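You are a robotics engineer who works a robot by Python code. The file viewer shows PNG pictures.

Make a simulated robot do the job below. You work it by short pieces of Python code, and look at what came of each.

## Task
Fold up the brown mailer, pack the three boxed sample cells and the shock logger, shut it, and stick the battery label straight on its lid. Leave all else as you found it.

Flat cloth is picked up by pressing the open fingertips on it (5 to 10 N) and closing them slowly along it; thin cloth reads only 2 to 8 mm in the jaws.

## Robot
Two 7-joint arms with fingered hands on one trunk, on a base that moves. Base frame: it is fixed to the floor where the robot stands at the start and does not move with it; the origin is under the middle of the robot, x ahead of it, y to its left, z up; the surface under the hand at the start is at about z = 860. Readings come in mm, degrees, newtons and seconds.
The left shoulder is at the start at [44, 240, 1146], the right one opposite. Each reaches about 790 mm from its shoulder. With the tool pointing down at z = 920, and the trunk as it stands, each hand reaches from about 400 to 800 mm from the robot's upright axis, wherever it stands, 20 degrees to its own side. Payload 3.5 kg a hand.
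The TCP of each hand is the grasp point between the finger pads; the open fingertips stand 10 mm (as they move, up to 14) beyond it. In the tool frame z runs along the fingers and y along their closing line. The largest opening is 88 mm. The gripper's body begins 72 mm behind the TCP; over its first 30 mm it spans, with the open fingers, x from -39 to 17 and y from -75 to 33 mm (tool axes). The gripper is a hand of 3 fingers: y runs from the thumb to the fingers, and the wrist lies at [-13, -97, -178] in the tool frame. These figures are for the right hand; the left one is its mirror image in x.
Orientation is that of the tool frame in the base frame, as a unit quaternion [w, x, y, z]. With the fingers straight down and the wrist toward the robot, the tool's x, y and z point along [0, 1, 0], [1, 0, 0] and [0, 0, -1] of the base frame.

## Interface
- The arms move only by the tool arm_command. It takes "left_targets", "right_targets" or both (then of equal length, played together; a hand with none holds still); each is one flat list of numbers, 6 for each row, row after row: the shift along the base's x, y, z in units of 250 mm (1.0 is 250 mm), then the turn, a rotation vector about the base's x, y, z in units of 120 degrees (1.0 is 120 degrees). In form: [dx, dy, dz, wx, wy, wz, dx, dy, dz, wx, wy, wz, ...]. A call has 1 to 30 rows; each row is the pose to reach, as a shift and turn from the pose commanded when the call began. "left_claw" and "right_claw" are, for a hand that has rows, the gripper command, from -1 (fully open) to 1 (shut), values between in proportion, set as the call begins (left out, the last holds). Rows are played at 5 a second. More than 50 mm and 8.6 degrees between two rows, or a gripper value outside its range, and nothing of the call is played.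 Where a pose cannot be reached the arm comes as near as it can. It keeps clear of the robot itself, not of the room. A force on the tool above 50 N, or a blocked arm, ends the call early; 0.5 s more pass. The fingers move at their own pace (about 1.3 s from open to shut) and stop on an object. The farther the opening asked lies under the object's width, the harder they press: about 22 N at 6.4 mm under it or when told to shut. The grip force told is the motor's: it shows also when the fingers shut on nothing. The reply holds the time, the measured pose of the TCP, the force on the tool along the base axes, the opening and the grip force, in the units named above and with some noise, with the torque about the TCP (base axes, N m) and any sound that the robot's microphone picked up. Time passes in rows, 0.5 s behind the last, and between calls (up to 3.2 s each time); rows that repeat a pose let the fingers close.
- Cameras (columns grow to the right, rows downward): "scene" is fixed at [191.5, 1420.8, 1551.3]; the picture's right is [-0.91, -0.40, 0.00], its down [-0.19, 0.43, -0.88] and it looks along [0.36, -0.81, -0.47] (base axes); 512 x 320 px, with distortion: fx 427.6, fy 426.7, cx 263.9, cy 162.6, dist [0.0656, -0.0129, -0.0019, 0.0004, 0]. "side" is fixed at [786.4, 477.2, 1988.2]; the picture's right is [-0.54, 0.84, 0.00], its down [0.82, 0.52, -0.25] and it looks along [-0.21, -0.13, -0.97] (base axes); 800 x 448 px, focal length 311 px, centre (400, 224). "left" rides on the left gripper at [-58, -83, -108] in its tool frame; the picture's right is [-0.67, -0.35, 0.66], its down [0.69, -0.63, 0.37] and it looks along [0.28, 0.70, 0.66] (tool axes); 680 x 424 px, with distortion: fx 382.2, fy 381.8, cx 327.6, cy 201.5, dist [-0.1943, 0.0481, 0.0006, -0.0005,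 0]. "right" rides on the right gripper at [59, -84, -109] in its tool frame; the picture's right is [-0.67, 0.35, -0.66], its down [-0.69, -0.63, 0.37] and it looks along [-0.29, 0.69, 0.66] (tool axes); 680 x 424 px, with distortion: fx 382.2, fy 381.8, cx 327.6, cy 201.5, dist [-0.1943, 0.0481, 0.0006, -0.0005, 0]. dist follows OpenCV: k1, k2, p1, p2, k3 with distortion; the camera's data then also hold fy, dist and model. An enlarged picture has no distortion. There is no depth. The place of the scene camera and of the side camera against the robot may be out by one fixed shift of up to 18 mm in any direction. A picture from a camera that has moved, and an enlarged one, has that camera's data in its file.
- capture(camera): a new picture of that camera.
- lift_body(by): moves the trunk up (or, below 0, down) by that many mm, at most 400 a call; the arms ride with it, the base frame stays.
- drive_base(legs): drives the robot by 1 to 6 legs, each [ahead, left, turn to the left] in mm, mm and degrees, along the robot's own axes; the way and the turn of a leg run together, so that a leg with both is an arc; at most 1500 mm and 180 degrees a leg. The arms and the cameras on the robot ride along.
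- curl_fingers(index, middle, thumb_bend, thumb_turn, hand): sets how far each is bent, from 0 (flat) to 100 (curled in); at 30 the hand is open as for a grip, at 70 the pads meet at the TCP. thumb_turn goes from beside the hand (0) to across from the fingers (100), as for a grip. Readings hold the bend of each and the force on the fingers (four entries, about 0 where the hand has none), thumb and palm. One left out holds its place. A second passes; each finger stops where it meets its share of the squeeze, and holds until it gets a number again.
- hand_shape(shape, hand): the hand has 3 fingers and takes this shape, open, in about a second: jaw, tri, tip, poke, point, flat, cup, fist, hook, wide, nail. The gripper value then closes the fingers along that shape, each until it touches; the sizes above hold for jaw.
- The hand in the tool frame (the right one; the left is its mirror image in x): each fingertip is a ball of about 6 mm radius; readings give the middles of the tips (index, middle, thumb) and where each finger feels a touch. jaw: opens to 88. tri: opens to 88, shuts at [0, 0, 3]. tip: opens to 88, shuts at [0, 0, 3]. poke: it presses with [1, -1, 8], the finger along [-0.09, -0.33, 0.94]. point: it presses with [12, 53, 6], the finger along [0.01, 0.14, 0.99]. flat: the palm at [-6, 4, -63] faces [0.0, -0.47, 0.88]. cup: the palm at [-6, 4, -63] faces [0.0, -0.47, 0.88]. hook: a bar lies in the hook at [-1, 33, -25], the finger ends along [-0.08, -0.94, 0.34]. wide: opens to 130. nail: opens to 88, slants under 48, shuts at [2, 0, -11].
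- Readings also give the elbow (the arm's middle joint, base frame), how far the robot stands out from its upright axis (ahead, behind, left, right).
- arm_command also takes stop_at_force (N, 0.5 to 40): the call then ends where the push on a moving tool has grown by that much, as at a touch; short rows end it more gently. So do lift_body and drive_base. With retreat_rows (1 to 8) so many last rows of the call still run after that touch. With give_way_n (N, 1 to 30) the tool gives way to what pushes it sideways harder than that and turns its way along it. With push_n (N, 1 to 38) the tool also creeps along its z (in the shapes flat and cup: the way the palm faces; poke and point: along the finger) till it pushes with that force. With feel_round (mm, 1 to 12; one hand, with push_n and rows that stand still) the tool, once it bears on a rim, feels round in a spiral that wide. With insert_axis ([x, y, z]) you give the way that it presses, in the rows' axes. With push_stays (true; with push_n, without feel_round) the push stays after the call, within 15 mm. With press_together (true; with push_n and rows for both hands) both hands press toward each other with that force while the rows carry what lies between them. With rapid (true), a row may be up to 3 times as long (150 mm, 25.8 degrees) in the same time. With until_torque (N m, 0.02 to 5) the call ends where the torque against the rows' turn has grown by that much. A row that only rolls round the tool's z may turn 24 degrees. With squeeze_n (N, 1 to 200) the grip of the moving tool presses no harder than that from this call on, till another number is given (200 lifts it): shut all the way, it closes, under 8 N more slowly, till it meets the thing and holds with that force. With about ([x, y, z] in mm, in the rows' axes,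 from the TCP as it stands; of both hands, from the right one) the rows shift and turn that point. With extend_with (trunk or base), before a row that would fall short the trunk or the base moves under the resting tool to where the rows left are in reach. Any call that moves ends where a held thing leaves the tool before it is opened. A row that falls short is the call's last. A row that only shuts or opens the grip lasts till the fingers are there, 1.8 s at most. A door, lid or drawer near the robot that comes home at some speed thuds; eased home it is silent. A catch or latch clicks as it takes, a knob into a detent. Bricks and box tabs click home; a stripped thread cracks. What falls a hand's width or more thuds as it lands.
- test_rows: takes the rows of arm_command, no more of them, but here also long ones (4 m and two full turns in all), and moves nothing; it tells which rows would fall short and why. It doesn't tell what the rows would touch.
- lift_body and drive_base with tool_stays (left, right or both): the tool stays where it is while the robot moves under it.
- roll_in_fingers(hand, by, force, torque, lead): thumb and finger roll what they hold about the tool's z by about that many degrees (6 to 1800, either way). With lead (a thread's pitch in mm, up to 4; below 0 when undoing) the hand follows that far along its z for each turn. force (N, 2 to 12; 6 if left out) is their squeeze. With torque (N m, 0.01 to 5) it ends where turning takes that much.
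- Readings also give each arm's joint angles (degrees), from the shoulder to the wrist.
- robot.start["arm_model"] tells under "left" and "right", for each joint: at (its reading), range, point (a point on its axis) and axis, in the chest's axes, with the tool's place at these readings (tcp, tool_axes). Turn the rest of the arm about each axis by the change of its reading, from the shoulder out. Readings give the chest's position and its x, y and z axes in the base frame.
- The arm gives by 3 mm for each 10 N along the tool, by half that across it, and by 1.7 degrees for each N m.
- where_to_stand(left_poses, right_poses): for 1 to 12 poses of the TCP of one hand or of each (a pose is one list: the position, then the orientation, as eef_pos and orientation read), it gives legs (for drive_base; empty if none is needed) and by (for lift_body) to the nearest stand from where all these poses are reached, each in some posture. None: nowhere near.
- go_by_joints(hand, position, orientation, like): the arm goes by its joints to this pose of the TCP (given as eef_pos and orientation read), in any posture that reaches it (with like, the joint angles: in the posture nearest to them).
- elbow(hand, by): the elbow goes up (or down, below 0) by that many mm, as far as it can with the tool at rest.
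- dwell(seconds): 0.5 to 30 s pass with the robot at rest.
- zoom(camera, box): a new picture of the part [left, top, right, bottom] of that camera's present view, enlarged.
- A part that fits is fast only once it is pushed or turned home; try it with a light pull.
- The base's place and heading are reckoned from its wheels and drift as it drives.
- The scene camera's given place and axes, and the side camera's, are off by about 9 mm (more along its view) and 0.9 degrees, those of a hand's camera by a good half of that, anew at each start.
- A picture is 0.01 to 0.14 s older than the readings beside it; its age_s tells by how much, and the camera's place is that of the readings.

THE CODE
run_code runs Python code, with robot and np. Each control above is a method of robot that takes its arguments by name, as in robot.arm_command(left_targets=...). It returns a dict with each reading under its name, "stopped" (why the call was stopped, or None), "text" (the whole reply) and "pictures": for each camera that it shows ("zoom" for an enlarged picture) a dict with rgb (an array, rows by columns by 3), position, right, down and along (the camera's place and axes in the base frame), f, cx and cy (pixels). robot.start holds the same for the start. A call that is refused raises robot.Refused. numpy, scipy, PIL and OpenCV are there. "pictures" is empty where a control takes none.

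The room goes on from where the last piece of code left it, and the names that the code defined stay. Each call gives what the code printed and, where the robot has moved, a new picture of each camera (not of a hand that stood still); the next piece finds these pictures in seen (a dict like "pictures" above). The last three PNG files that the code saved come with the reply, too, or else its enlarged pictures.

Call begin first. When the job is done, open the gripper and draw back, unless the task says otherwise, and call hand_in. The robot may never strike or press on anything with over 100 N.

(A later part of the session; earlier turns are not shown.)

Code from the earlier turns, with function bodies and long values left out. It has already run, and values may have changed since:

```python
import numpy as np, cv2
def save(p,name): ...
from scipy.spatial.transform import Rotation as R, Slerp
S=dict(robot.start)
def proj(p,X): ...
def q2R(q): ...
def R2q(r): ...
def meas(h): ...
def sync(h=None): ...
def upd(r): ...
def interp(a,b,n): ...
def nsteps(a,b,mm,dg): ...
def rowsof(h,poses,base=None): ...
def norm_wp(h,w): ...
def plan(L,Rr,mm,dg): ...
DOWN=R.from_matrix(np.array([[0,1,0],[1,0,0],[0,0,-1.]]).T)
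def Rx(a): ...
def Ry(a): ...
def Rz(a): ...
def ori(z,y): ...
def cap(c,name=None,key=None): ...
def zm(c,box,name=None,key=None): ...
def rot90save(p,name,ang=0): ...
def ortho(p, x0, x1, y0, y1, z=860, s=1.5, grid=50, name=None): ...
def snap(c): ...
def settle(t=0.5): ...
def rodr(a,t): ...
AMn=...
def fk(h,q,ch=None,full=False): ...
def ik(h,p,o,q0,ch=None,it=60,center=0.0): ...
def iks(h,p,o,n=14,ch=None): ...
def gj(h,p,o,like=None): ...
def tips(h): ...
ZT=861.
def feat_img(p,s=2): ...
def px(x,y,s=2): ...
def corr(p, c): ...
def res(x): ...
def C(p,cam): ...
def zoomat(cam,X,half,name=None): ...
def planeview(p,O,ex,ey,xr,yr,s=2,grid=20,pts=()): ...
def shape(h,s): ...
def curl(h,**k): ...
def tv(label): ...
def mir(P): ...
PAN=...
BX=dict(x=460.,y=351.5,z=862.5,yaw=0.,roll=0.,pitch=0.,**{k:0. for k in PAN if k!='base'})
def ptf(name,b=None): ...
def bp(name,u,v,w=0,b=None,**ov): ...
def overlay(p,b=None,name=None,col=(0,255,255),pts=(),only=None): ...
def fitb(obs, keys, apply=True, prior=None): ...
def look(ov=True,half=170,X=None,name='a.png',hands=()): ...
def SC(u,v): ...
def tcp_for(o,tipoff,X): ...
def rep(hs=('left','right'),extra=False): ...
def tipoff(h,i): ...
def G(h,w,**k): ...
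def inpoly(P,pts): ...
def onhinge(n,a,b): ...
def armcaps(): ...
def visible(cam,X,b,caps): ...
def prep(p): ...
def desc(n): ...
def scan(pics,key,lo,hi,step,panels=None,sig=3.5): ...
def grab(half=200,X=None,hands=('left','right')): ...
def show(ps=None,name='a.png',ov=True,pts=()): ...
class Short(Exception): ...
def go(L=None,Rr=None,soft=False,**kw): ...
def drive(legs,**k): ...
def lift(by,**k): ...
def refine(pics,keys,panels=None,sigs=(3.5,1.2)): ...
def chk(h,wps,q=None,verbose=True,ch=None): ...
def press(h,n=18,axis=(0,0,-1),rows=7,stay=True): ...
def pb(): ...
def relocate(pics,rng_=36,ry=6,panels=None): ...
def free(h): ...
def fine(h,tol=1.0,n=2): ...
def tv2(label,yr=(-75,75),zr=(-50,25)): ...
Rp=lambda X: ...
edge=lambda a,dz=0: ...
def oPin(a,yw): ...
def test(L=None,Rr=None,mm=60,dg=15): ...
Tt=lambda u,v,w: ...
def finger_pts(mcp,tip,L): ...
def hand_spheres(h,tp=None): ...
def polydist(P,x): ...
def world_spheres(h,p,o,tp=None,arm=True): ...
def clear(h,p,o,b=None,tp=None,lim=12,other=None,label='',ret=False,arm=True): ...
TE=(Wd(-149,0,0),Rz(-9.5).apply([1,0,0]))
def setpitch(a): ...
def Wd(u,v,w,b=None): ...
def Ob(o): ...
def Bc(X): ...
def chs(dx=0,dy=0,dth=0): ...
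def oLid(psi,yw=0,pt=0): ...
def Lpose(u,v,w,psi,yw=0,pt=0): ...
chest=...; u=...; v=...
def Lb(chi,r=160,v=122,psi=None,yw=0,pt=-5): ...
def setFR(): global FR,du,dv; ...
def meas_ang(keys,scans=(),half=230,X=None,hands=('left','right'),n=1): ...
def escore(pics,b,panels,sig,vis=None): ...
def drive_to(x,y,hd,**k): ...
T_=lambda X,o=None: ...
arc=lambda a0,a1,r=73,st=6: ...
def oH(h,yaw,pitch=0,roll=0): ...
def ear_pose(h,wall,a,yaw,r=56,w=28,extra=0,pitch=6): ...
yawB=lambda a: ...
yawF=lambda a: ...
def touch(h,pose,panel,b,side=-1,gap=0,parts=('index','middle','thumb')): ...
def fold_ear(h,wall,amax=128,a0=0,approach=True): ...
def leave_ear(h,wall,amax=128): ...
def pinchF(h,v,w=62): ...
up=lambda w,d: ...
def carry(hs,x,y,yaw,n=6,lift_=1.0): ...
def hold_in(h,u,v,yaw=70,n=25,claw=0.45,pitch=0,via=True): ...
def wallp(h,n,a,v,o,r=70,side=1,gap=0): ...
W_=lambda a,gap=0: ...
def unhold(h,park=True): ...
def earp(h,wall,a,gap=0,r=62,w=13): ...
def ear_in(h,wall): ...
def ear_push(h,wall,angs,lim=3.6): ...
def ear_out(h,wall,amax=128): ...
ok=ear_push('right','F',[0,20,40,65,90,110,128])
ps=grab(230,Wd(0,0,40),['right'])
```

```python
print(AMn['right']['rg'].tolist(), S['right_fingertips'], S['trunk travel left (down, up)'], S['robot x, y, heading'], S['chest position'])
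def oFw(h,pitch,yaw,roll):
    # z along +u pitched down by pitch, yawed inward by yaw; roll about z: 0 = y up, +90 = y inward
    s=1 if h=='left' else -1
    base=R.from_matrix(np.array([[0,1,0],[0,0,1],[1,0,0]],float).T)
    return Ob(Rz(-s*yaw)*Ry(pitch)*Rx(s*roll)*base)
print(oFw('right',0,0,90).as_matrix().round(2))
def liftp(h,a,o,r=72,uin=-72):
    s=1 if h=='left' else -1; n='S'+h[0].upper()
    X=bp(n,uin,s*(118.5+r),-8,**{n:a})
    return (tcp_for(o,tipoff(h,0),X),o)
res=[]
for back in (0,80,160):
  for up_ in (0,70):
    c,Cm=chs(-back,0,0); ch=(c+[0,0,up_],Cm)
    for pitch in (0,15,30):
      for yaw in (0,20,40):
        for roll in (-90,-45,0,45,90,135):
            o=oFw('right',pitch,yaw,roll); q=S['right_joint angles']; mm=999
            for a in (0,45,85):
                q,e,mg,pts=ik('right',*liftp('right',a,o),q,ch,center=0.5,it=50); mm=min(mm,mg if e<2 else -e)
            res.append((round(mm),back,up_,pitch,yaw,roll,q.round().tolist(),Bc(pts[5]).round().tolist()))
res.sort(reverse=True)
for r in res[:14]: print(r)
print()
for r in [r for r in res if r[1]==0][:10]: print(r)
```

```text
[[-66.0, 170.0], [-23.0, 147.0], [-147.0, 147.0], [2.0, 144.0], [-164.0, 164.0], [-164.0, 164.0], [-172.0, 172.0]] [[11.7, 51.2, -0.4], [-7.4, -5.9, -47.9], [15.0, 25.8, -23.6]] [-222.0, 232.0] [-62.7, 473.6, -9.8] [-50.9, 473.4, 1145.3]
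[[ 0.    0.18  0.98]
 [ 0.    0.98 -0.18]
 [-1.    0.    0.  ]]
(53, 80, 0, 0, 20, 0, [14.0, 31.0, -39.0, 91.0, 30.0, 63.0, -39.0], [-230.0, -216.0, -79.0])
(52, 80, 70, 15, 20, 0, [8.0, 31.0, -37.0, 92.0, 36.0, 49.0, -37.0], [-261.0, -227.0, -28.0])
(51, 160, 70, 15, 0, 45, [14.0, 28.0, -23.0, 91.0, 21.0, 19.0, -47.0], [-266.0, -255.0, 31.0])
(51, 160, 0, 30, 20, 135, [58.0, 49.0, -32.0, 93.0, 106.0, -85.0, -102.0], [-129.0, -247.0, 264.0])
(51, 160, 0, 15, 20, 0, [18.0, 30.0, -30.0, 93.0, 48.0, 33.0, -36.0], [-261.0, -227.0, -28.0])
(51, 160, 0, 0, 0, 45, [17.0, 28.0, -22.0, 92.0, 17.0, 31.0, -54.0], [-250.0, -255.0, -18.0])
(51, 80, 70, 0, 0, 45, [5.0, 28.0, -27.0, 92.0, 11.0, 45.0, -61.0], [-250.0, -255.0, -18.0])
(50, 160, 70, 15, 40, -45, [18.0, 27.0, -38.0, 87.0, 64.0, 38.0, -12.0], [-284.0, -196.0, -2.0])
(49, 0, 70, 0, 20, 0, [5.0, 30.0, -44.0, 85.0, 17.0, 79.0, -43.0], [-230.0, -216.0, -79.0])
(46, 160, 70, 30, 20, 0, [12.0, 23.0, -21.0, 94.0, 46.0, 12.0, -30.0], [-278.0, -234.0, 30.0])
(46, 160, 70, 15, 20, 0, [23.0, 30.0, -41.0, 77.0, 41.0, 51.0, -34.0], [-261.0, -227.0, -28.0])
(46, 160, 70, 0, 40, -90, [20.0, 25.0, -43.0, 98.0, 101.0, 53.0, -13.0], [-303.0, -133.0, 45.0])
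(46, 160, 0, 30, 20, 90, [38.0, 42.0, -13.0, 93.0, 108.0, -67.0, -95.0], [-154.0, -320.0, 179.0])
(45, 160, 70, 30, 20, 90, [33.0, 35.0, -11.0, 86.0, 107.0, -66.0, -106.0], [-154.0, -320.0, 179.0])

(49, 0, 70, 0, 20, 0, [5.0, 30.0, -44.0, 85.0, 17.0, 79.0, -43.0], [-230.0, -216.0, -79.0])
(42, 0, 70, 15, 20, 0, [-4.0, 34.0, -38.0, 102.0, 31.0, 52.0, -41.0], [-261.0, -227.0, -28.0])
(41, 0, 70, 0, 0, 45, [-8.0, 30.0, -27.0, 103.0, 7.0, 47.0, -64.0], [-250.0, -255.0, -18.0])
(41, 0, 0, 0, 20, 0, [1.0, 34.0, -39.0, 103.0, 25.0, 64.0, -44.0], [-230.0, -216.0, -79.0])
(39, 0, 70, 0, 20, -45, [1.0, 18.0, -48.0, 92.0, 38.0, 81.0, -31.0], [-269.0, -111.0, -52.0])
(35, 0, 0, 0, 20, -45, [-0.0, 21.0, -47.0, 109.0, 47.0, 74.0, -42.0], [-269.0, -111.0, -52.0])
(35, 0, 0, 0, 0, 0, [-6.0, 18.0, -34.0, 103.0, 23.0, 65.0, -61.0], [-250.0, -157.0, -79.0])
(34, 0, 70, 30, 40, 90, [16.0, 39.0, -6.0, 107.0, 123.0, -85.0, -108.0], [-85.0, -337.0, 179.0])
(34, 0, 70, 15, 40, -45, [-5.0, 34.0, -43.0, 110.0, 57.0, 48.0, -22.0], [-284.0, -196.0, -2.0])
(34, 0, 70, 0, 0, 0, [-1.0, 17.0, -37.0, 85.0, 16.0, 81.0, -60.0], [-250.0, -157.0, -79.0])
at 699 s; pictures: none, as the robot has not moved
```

```python
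def oS(h,pitch,tilt,yaw=90):
    s=1 if h=='left' else -1
    return Ob(Rx(-s*pitch)*Ry(-tilt)*Rz(-s*yaw)*DOWN)
print(oS('right',45,0).as_matrix().round(2))
def SW(h,s_,w,u=0):
    s=1 if h=='left' else -1
    return Wd(u,s*(118.5-s_),w)
res=[]
qL0=S['left_joint angles']; qR0=np.array([54,62,-53,100,123,-61,-34.])
for back in (0,50,100):
 for side in (0,-80):
  for up_ in (-50,0,70):
    c,Cm=chs(-back,side,0); ch=(c+[0,0,up_],Cm)
    qL,e,mgL,pl=ik('left',Wd(-8,40,5),oH('left',70),qL0,ch,center=0.5,it=50)
    if e>2: mgL=-e
    for tilt in (0,20,35):
        mm=999;q=qR0; qs=[]
        for (s_,w,p) in [(0,35,0),(22,67,37),(-42,97,45),(-108,62,55)]:
            q,e,mg,pts=ik('right',SW('right',s_,w),oS('right',p,tilt),q,ch,center=0.5,it=50); mm=min(mm,mg if e<2 else -e); qs.append(q.round().tolist())
        res.append((round(min(mm,mgL)),round(mm),round(mgL),back,side,up_,tilt,qs[0],qs[-1]))
res.sort(reverse=True)
for r in res[:22]: print(r)
```

```text
[[-0.98  0.13  0.13]
 [ 0.18  0.7   0.7 ]
 [ 0.    0.71 -0.71]]
(44, 44, 59, 50, -80, 70, 35, [56.0, 43.0, -60.0, 100.0, 61.0, -47.0, -20.0], [52.0, 60.0, -79.0, 83.0, 26.0, 55.0, -8.0])
(36, 36, 51, 100, -80, -50, 35, [71.0, 46.0, -56.0, 96.0, 82.0, -56.0, -23.0], [33.0, 27.0, 1.0, 87.0, 128.0, -64.0, -72.0])
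(35, 35, 55, 100, -80, 0, 35, [66.0, 43.0, -58.0, 94.0, 77.0, -51.0, -26.0], [31.0, 22.0, 3.0, 80.0, 129.0, -69.0, -79.0])
(35, 35, 49, 50, -80, -50, 35, [69.0, 50.0, -57.0, 109.0, 76.0, -58.0, -11.0], [24.0, 31.0, -2.0, 99.0, 128.0, -57.0, -71.0])
(34, 34, 59, 100, -80, 70, 35, [60.0, 39.0, -59.0, 87.0, 71.0, -44.0, -33.0], [31.0, 15.0, 9.0, 67.0, 130.0, -79.0, -88.0])
(34, 34, 52, 50, -80, 0, 35, [63.0, 48.0, -59.0, 107.0, 69.0, -53.0, -14.0], [22.0, 25.0, 0.0, 93.0, 130.0, -63.0, -78.0])
(32, 32, 59, 100, -80, 70, 20, [64.0, 35.0, -57.0, 76.0, 95.0, -57.0, -39.0], [41.0, 15.0, 15.0, 53.0, 132.0, -101.0, -73.0])
(32, 32, 52, 100, 0, 70, 35, [53.0, 48.0, -53.0, 90.0, 83.0, -44.0, -48.0], [35.0, 17.0, 23.0, 59.0, 132.0, -97.0, -82.0])
(32, 32, 52, 100, 0, 70, 20, [59.0, 44.0, -51.0, 79.0, 102.0, -60.0, -48.0], [47.0, 20.0, 31.0, 39.0, 132.0, -119.0, -68.0])
(32, 32, 45, 0, -80, 70, 35, [51.0, 45.0, -59.0, 112.0, 53.0, -52.0, -10.0], [43.0, 65.0, -72.0, 95.0, 26.0, 50.0, -11.0])
(31, 31, 57, 100, 0, 0, 35, [59.0, 53.0, -51.0, 96.0, 87.0, -50.0, -40.0], [33.0, 22.0, 18.0, 72.0, 133.0, -89.0, -73.0])
(31, 31, 57, 100, 0, -50, 35, [64.0, 56.0, -50.0, 99.0, 92.0, -55.0, -36.0], [34.0, 26.0, 16.0, 79.0, 133.0, -84.0, -66.0])
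(31, 31, 55, 100, -80, 0, 20, [70.0, 40.0, -56.0, 82.0, 99.0, -63.0, -31.0], [40.0, 19.0, 10.0, 67.0, 133.0, -93.0, -63.0])
(31, 31, 51, 100, -80, -50, 20, [75.0, 42.0, -55.0, 84.0, 104.0, -67.0, -27.0], [41.0, 23.0, 8.0, 74.0, 133.0, -89.0, -56.0])
(30, 30, 53, 50, 0, -50, 35, [61.0, 61.0, -51.0, 112.0, 86.0, -54.0, -25.0], [24.0, 28.0, 14.0, 92.0, 134.0, -79.0, -64.0])
(30, 30, 49, 50, -80, -50, 20, [74.0, 48.0, -58.0, 99.0, 99.0, -64.0, -16.0], [32.0, 27.0, 4.0, 89.0, 134.0, -82.0, -55.0])
(29, 29, 59, 50, 0, 70, 35, [49.0, 53.0, -54.0, 103.0, 72.0, -42.0, -35.0], [23.0, 18.0, 19.0, 74.0, 135.0, -93.0, -79.0])
(29, 29, 59, 50, -80, 70, 20, [62.0, 41.0, -60.0, 91.0, 87.0, -54.0, -27.0], [29.0, 17.0, 8.0, 71.0, 135.0, -94.0, -70.0])
(29, 29, 56, 50, 0, 0, 35, [56.0, 59.0, -52.0, 109.0, 79.0, -49.0, -29.0], [23.0, 23.0, 16.0, 86.0, 135.0, -84.0, -71.0])
(29, 29, 52, 50, -80, 0, 20, [69.0, 46.0, -59.0, 97.0, 93.0, -60.0, -20.0], [30.0, 23.0, 5.0, 83.0, 135.0, -86.0, -61.0])
(29, 29, 49, 0, 0, 70, 35, [44.0, 58.0, -54.0, 115.0, 63.0, -44.0, -24.0], [44.0, 71.0, -76.0, 88.0, 19.0, 65.0, -9.0])
(29, 29, 36, 0, -80, -50, 20, [72.0, 53.0, -59.0, 112.0, 93.0, -63.0, -6.0], [23.0, 30.0, 3.0, 101.0, 135.0, -76.0, -54.0])
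at 699 s; pictures: none, as the robot has not moved
```

```python
unhold('left',park=False)
G('left',(Wd(-30,110,150),oH('left',60,5)))
lift(70); drive([[-50,0,0]])
ps=meas_ang(['x','y','yaw','F','FR','BR','FL','BL','B'],half=260,X=Wd(0,0,30))
setFR(); show(ps,'a.png')
```

```text
L [ 402.1  498.4 1013.5] z [ 0.02 -0.08 -1.  ] F [-0.2, 0.3, -0.5] ff [0.1, 0.0, 0.0, 0.0, 0.1, 0.0] op 24.0 err [-1.1 -0.1 -0.5] 0.3 
chest [-67.6, 476.4, 1215.7] None
base [-112.7, 484.7, -10.0] None
{'x': 413.4, 'y': 386.0, 'z': 862.5, 'yaw': -10.3, 'F': 85.0, 'B': 91.0, 'Lid': -0.8, 'T': 3.3, 'FL': 86.5, 'FR': 87.0, 'BL': 88.8, 'BR': 86.0, 'DL': 2.1, 'SL': 1.5}
at 706 s; pictures: scene, right, left, side, a.png
```

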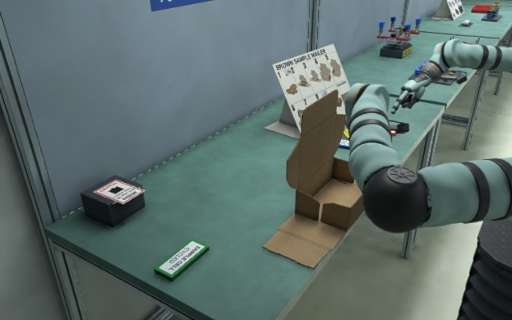

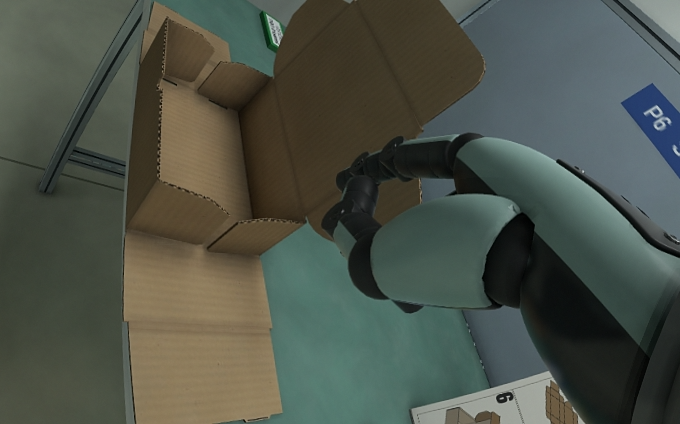

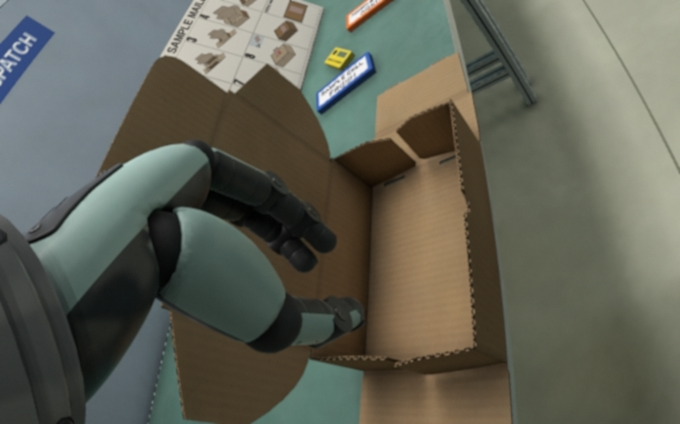

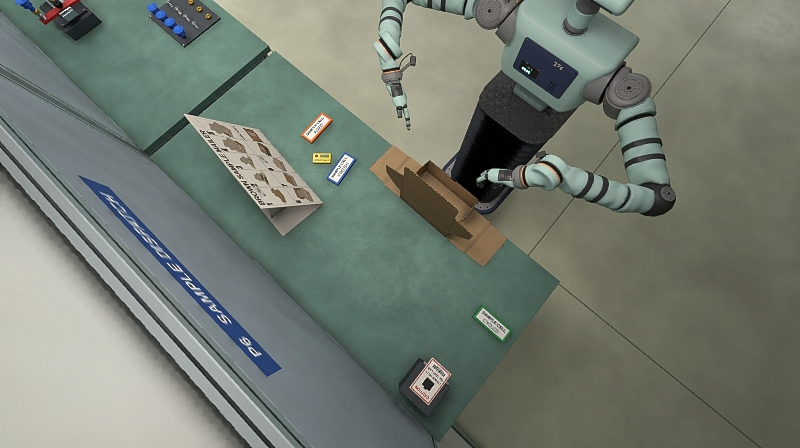

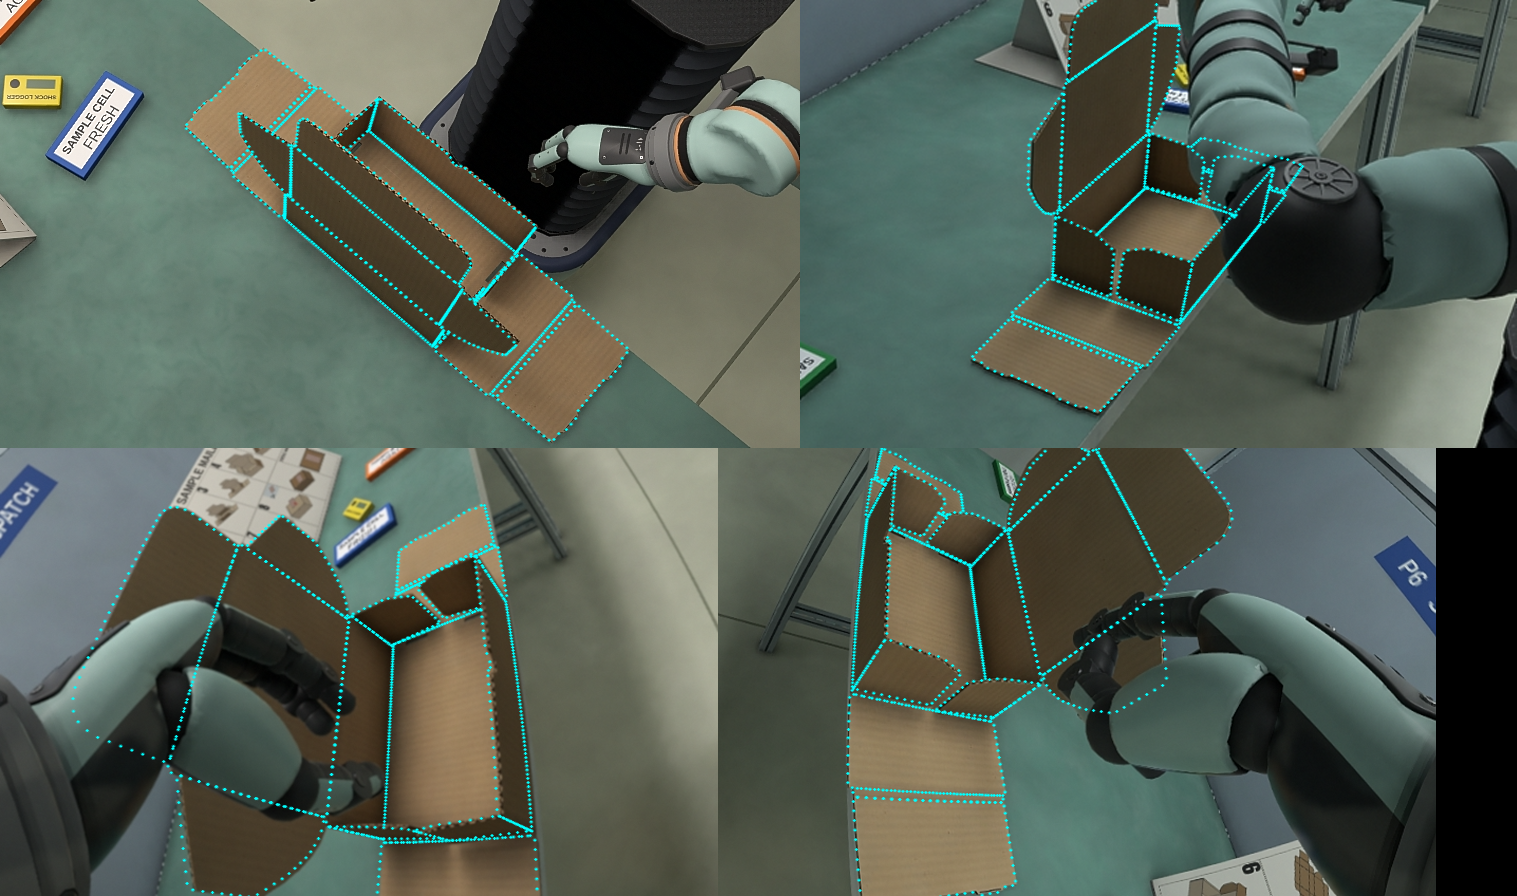

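```python
hold_in('left',-8,40,yaw=70,n=25)
oR=oFw('right',5,15,15)
def tipat(h,o,u,v,w): return (tcp_for(o,tipoff(h,0),Wd(u,v,w)),o)
w=[tipat('right',oFw('right',30,25,30),-150,-230,70),tipat('right',oR,-125,-195,10),tipat('right',oR,-92,-190,-13)]
for x in w: clear('right',*x,other=meas('left'),lim=25)
sync('right'); print(chk('right',w+[liftp('right',a,oR) for a in (0,30,60,85)]))
for a in (0,30,60,80): clear('right',*liftp('right',a,oR),b={'SR':a},other=meas('left'),label=str(a))
```

```text
hold left clear
chk left ok (35, 0, [68.0, 61.0, -55.0, 109.0, 106.0, -65.0, 14.0]) end [ 59.  32. -59.  74.  96. -60. -11.] elbow [ 241.  755. 1088.]
L [415.1 423.4 871.7] z [ 0. -0. -1.] F [-0.19, 1.49, 22.17] ff [9.3, 1.0, 0.0, 0.0, 13.3, 0.0] op 26.2 err [0. 0. 0.] 0.0 
 right clear
 right clear
 right index2/SR:10 index2/MR:16 index2/IR:19 index1/SR:20 index2/table:24 index1/MR:25
chk right ok (10, 1, [1.0, -13.0, 35.0, 71.0, 152.0, -95.0, -121.0]) end [  -0.  -11.   15.   82.  150.  -69. -134.] elbow [-113.  293.  915.]
True
0 right index2/SR:-1 index1/SR:0 index2/MR:3 index2/table:4 index1/MR:5 index1/IR:8 index2/IR:8
30 right index2/SR:0 index1/SR:2 index2/MR:3 index1/MR:6 index2/IR:8 index1/IR:9
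60 right index2/SR:0 index2/MR:4 index1/SR:5 index1/MR:8 index2/IR:9 index1/IR:10
80 right index2/SR:0 index2/MR:4 index1/SR:6 index1/MR:9 index2/IR:10
at 713 s; pictures: scene, left, side
```

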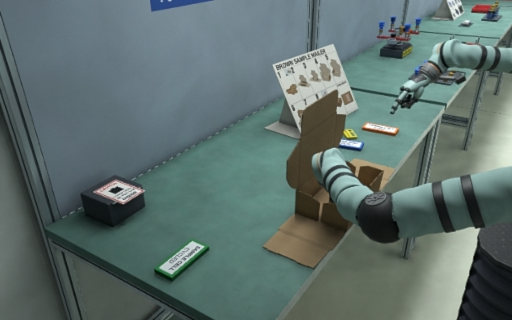

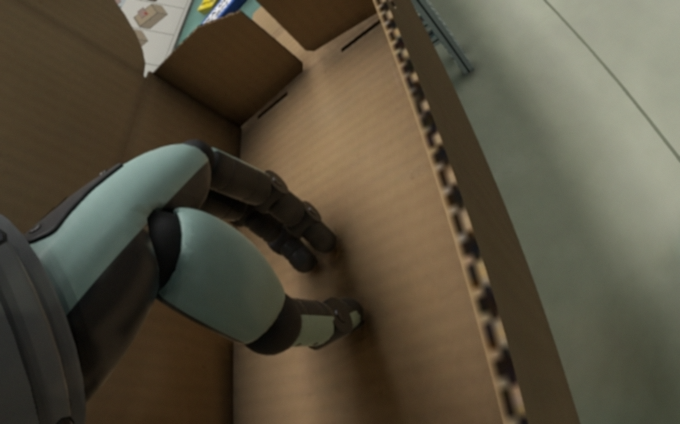

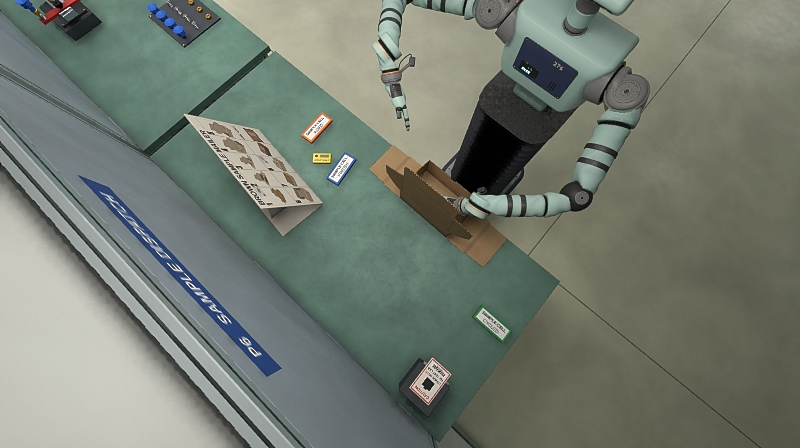

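```python
def jpath(h,q0,q1,n=8):
    for t in np.linspace(0,1,n+1):
        pp,T,pts,axs=fk(h,np.array(q0)*(1-t)+np.array(q1)*t,chest(),True); print(round(t,2),'tcp',Bc(pp).round(),'wrist',Bc(pts[5]).round(),'elbow',Bc(pts[3]).round())
tg=tipat('right',oR,-130,-260,150)
q1,e,mg,pts=ik('right',*tg,[5,30,-40,88,20,70,-43],center=0.5); print(q1.round(),e,mg, S['right_joint angles'])
jpath('right',S['right_joint angles'],q1)
```

```text
[ -7.  55. -29. 104.  29.  64. -39.] 0.0026353478845787047 39.63286926501267 [36.2, 81.1, -24.6, 113.3, 120.3, -59.5, -6.2]
0.0 tcp [ -82. -252.  211.] wrist [-147. -368.  364.] elbow [-388. -520.  327.]
0.12 tcp [ -52. -252.  185.] wrist [-147. -372.  318.] elbow [-394. -519.  302.]
0.25 tcp [ -30. -256.  164.] wrist [-152. -376.  272.] elbow [-403. -516.  277.]
0.38 tcp [ -18. -263.  145.] wrist [-163. -378.  226.] elbow [-416. -513.  253.]
0.5 tcp [ -17. -270.  131.] wrist [-180. -380.  182.] elbow [-432. -508.  231.]
0.62 tcp [ -28. -277.  120.] wrist [-202. -380.  139.] elbow [-452. -503.  210.]
0.75 tcp [ -51. -282.  112.] wrist [-229. -378.   99.] elbow [-474. -495.  191.]
0.88 tcp [ -84. -284.  107.] wrist [-261. -374.   62.] elbow [-500. -487.  176.]
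1.0 tcp [-127. -285.  104.] wrist [-296. -369.   29.] elbow [-526. -476.  163.]
at 713 s; pictures: none, as the robot has not moved
```

```python
r=gj('right',*tg,like=q1); rep(extra=True)
w=[tipat('right',oR,-120,-200,10),tipat('right',oR,-92,-190,-13)]
assert chk('right',w)
G('right',w,mm=25,hold=2); fine('right')
print(Bc(tips('right')[0]))
p=C(cap('right'),'right'); u,v=proj(p,tips('right')[0])[0]
save(zm('right',[u-120,v-75,u+120,v+75]),'a.png')
zoomat('scene',Wd(-78,-190,0),60,'b.png')
```

```text
Traceback (most recent call last):
  File "code81", line 1, in <module>
    r=gj('right',*tg,like=q1); rep(extra=True)
  File "code11", line 5, in gj
    r=upd(robot.go_by_joints(**kw)); sync(h); return r
          ~~~~~~~~~~~~~~~~~~^^^^^^
Refused: it found no way there; nothing moved
at 713 s; pictures: scene, side
```

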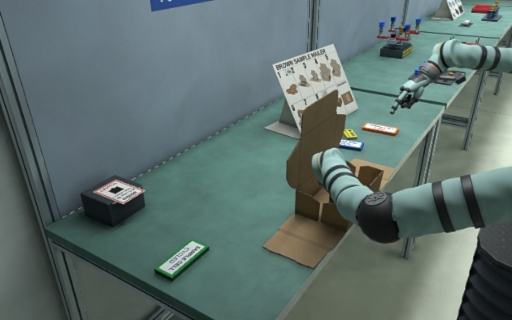

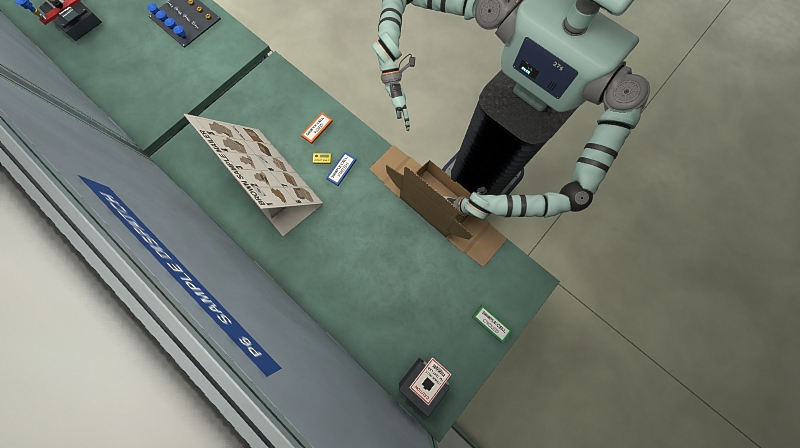

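```python
def jposes(h,q0,q1,n=8):
    out=[]
    for t in np.linspace(0,1,n+1)[1:]:
        pp,T=fk(h,np.array(q0)*(1-t)+np.array(q1)*t); out.append((pp,R.from_matrix(T)))
    return out
sync('right')
W=jposes('right',S['right_joint angles'],q1)
test(Rr=W+[tipat('right',oR,-120,-200,10),tipat('right',oR,-92,-190,-13),liftp('right',0,oR),liftp('right',40,oR),liftp('right',80,oR)])
```

```text
15 rows: every row is in reach
at 713 s; pictures: scene, side
```

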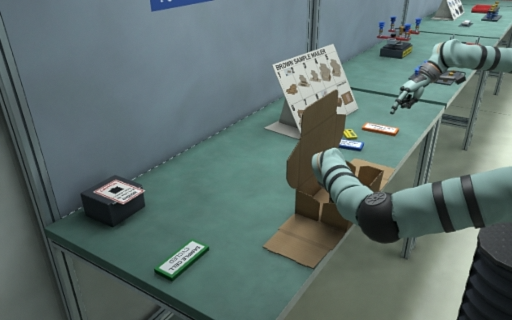

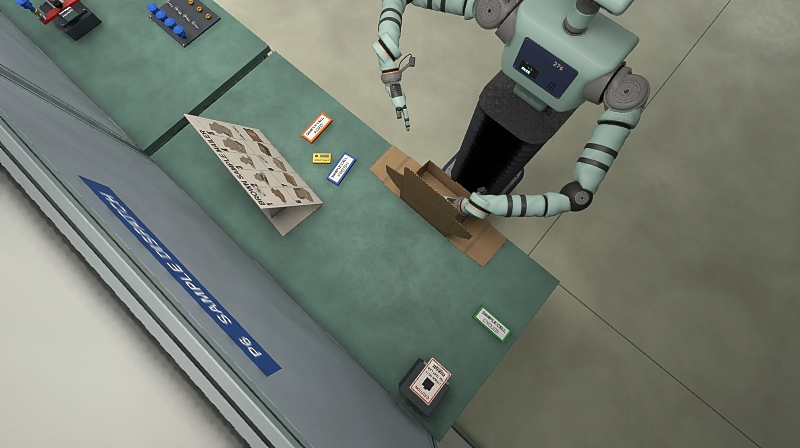

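```python
G('right',W,mm=30,dg=6,hold=1); rep(extra=True); print(Bc(S['right_elbow']))
```

```text
R [236.6 128.  971.5] z [ 0.99  0.07 -0.09] F [0.2, -0.2, -0.1] ff [0.0, 0.1, 0.0, 0.0, 0.0, 0.0] op 81.1 err [-0.6 -0.8  3.8] 0.4 
L [416.1 424.2 871.4] z [ 0. -0. -1.] F [-1.3, 1.4, 23.5] ff [8.0, 1.8, 0.1, 0.1, 14.9, 0.0] op 23.9 err [ 1.   0.8 -0.3] 0.1 
   g 0.0 bend [59.0, 59.0, 59.0, 100.0] tips [[414.5, 405.5, 868.8], [428.4, 408.0, 868.4], [412.4, 441.8, 869.7]] J [61.4, 32.3, -62.1, 73.9, 96.7, -57.3, -11.3] touch [[-6.9, 19.3, 10.5], [5.8, 16.5, 10.4], [-3.1, -21.0, 10.6]]
R [236.6 128.  971.5] z [ 0.99  0.07 -0.09] F [0.2, -0.2, -0.1] ff [0.0, 0.1, 0.0, 0.0, 0.0, 0.0] op 81.1 err [-0.6 -0.8  3.8] 0.4 
   g 0.1 bend [29.0, 100.0, 98.0, 87.0] tips [[238.3, 152.6, 1017.9], [189.3, 115.8, 971.8], [213.4, 147.4, 994.5]] J [-11.1, 0.3, 21.7, 105.1, 150.7, -63.7, -112.6] touch None
[-555.5 -250.9   55.3]
at 716 s; pictures: scene, right, side
```

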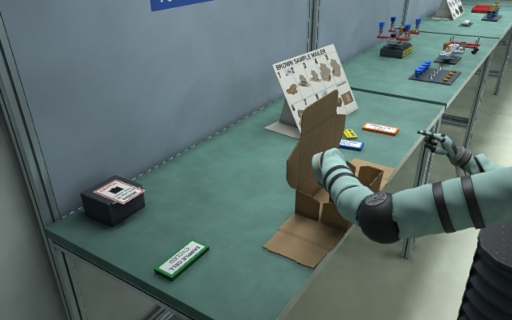

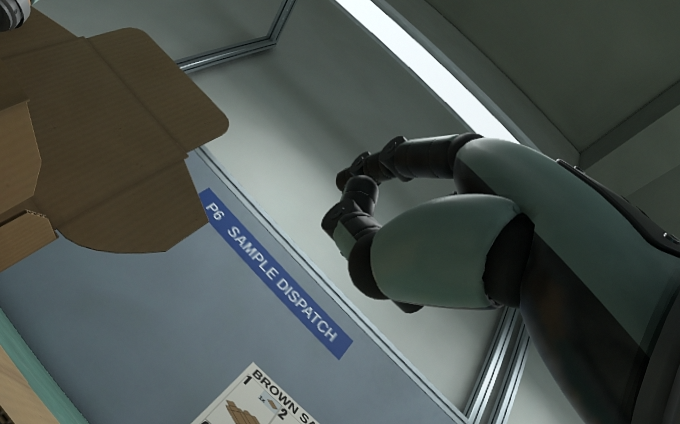

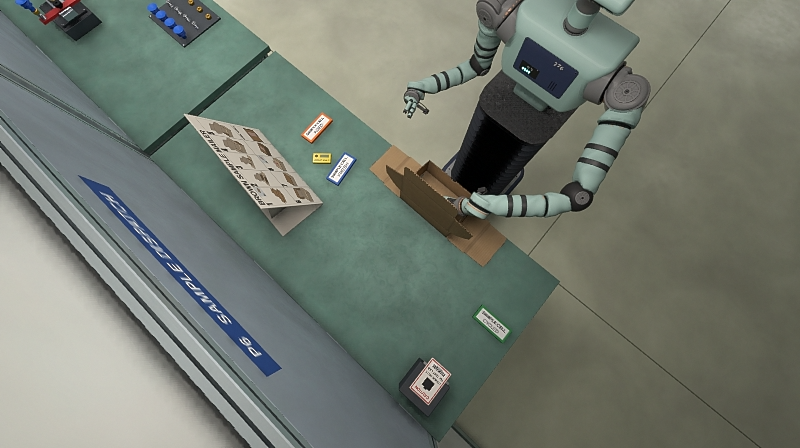

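```python
sync('right')
w=[tipat('right',oR,-120,-200,10),tipat('right',oR,-92,-190,-13)]
if test(Rr=w+[liftp('right',0,oR),liftp('right',40,oR),liftp('right',80,oR)]):
    G('right',w[:1],mm=25,hold=1); sync('right'); G('right',w[1:],mm=12,hold=2); fine('right'); rep(['right'],True)
    print(Bc(tips('right')[0]))
    p=C(cap('right'),'right'); p['cam']='right'; u,v=proj(p,tips('right')[0])[0]
    pz=C(zm('right',[u-160,v-100,u+160,v+100]),'right'); pz['cam']='right'
    ed=[TE[0]*[1,1,0]+[0,0,ZT]+np.array([TE[1][1],-TE[1][0],0])*t for t in np.arange(100,260,10)]
    show([pz],'a.png',pts=ed+[tips('right')[0]])
    zoomat('scene',Wd(-78,-190,0),60,'b.png')
```

```text
7 rows: every row is in reach
R [255.  186.1 824.6] z [ 0.99  0.08 -0.09] F [-0.3, 0.3, 0.1] ff [0.0, 0.0, 0.1, 0.0, 0.1, 0.1] op 81.1 err [-2.8  0.1 -3.1] 0.3 
R [289.8 190.2 805.4] z [ 0.99  0.08 -0.09] F [0.17, -0.04, 0.12] ff [0.0, 0.0, 0.0, 0.1, 0.0, 0.0] op 81.1 err [ 2.6 -0.6  0.7] 0.3 
R [286.8 189.7 804.7] z [ 0.99  0.08 -0.08] F [0.09, 0.11, -0.24] ff [0.1, 0.0, 0.0, 0.1, 0.1, 0.1] op 81.1 err [-0.4 -1.1 -0. ] 0.5 
R [286.8 189.7 804.7] z [ 0.99  0.08 -0.08] F [0.09, 0.11, -0.24] ff [0.1, 0.0, 0.0, 0.1, 0.1, 0.1] op 81.1 err [-0.4 -1.1 -0. ] 0.5 
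   g 0.0 bend [29.0, 100.0, 98.0, 87.0] tips [[288.1, 214.4, 851.0], [239.6, 177.3, 804.7], [263.3, 209.1, 827.5]] J [5.9, -3.8, 23.9, 55.9, 165.0, -92.4, -133.8] touch None
[ -92.4 -191.3  -13. ]
at 723 s; pictures: scene, right, side, a.png, b.png
```

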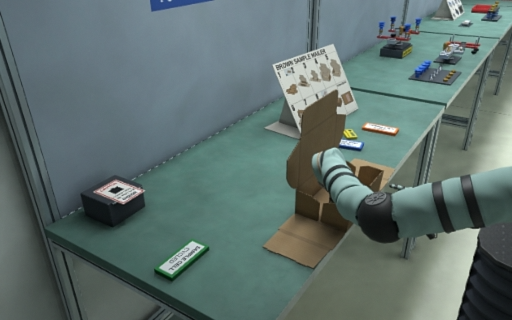

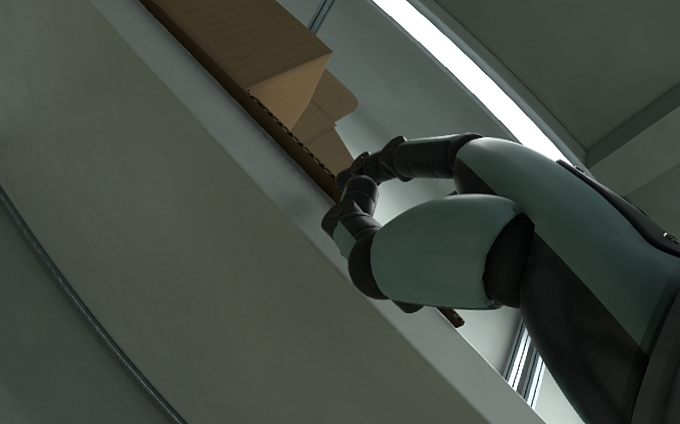

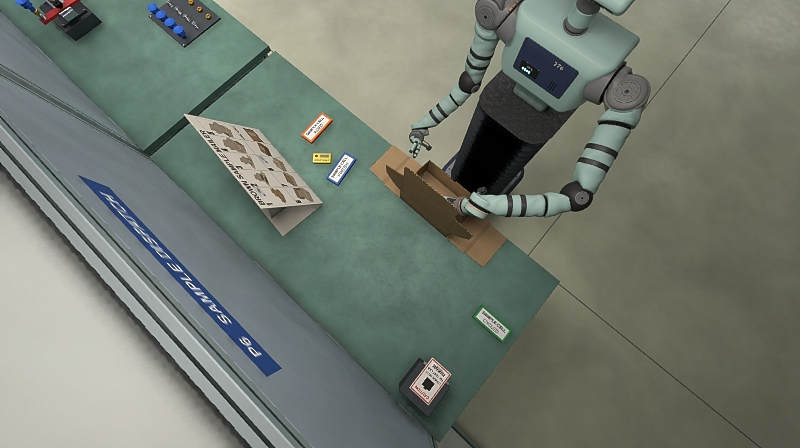

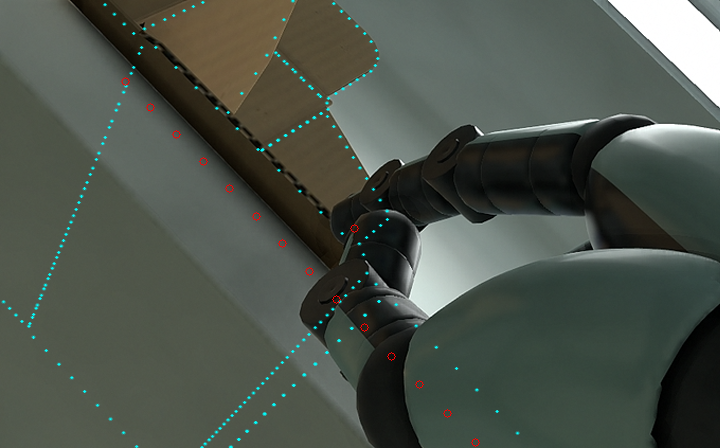

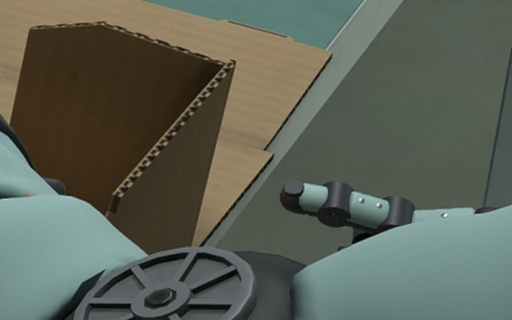

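```python
sync('right')
G('right',tipat('right',oR,-75,-190,-12),mm=4,hold=2,stop_at_force=2); print(Bc(tips('right')[0]))
sync('right')
G('right',[tipat('right',oR,-74.5,-191,-3),tipat('right',oR,-72,-191,5),tipat('right',oR,-66,-190,14)],mm=4,hold=3); print(Bc(tips('right')[0]))
zoomat('scene',Wd(-78,-190,0),90,'b.png')
```

```text
R [304.7 188.6 805.4] z [ 0.99  0.08 -0.09] F [-0.02, 0.3, -0.39] ff [0.4, 0.0, 0.0, 0.0, 0.1, 0.0] op 81.1 err [ 0.8  0.8 -0.3] 0.5 
[ -74.2 -189.3  -12.2]
R [312.3 183.7 831.3] z [ 0.99  0.08 -0.1 ] F [0.38, -0.3, -1.65] ff [1.6, 0.0, 0.0, 0.0, 0.0, 0.1] op 81.1 err [-0.4 -2.5 -0.4] 0.5 
[ -65.6 -193.    14.8]
at 727 s; pictures: scene, right, side, b.png
```

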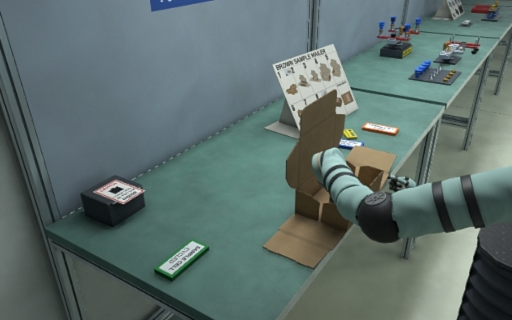

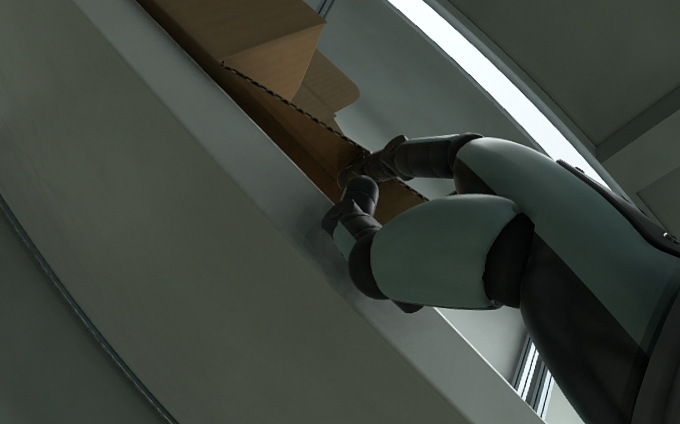

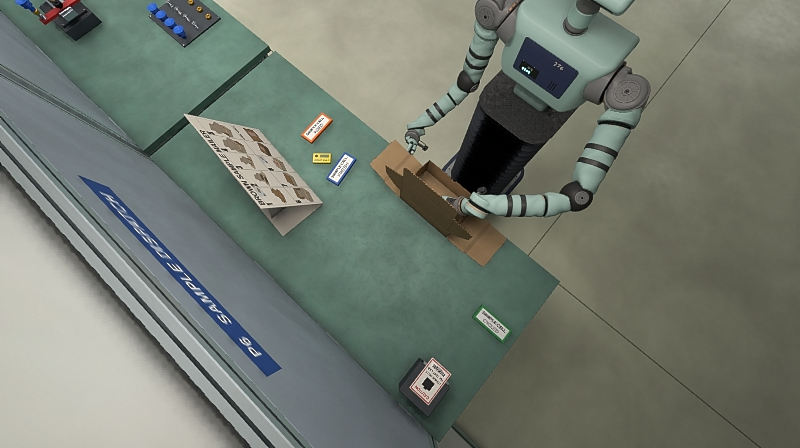

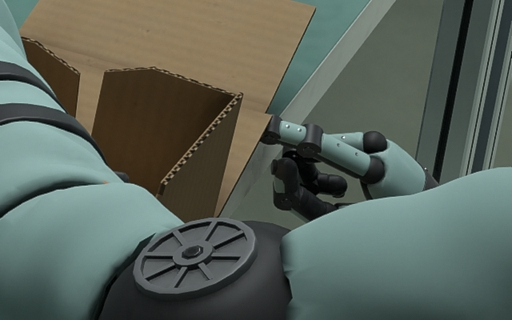

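```python
for a in (25,45,62,85): clear('right',*liftp('right',a,oR,r=70,uin=-63),b={'SR':a},other=meas('left'),label=str(a))
sync('right')
G('right',[liftp('right',a,oR,r=70,uin=-64) for a in (25,32,40)],mm=7,hold=2)
G('right',[liftp('right',a,oR,r=70,uin=-63) for a in (47,54,62)],mm=7,hold=3)
BX['SR']=62
ps=meas_ang(['x','y','yaw','SR','MR','IR','B','Lid','DR'],half=150,X=Wd(20,-120,100))
show(ps,'a.png'); show(ps[:2],'b.png',ov=False)
```

```text
25 right index1/SR:-1 index2/SR:-1 index1/MR:1 index2/MR:1 index1/IR:6 index2/IR:7
45 right index2/SR:0 index1/SR:1 index1/MR:2 index2/MR:3 index1/IR:7 index2/IR:8
62 right index2/SR:0 index1/SR:2 index1/MR:4 index2/MR:5 index1/IR:8 index2/IR:9
85 right index2/SR:0 index1/SR:4 index1/MR:6 index2/MR:6 index2/FR:9 index1/IR:11 index2/IR:11
R [317.6 201.7 853.8] z [ 0.99  0.09 -0.08] F [0.02, -1.18, -1.45] ff [2.1, 0.0, 0.1, 0.0, 0.1, 0.0] op 0.2 err [ 0.5  2.8 -0.1] 0.3 
R [319.9 217.2 872.8] z [ 0.99  0.08 -0.08] F [0.11, -1.54, -0.65] ff [1.5, 0.0, 0.0, 0.0, 0.1, 0.0] op 80.2 err [-0.9  1.9 -0.2] 0.2 
{'x': 410.9, 'y': 385.4, 'z': 862.5, 'yaw': -10.1, 'F': 85.0, 'B': 86.5, 'Lid': 2.2, 'T': 3.3, 'FL': 86.5, 'FR': 87.0, 'BL': 88.8, 'BR': 86.0, 'DL': 2.1, 'DR': 1.0, 'SL': 1.5, 'SR': 63.0, 'MR': 0.5, 'IR': -1.0}
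at 732 s; pictures: scene, right, side, a.png, b.png
```

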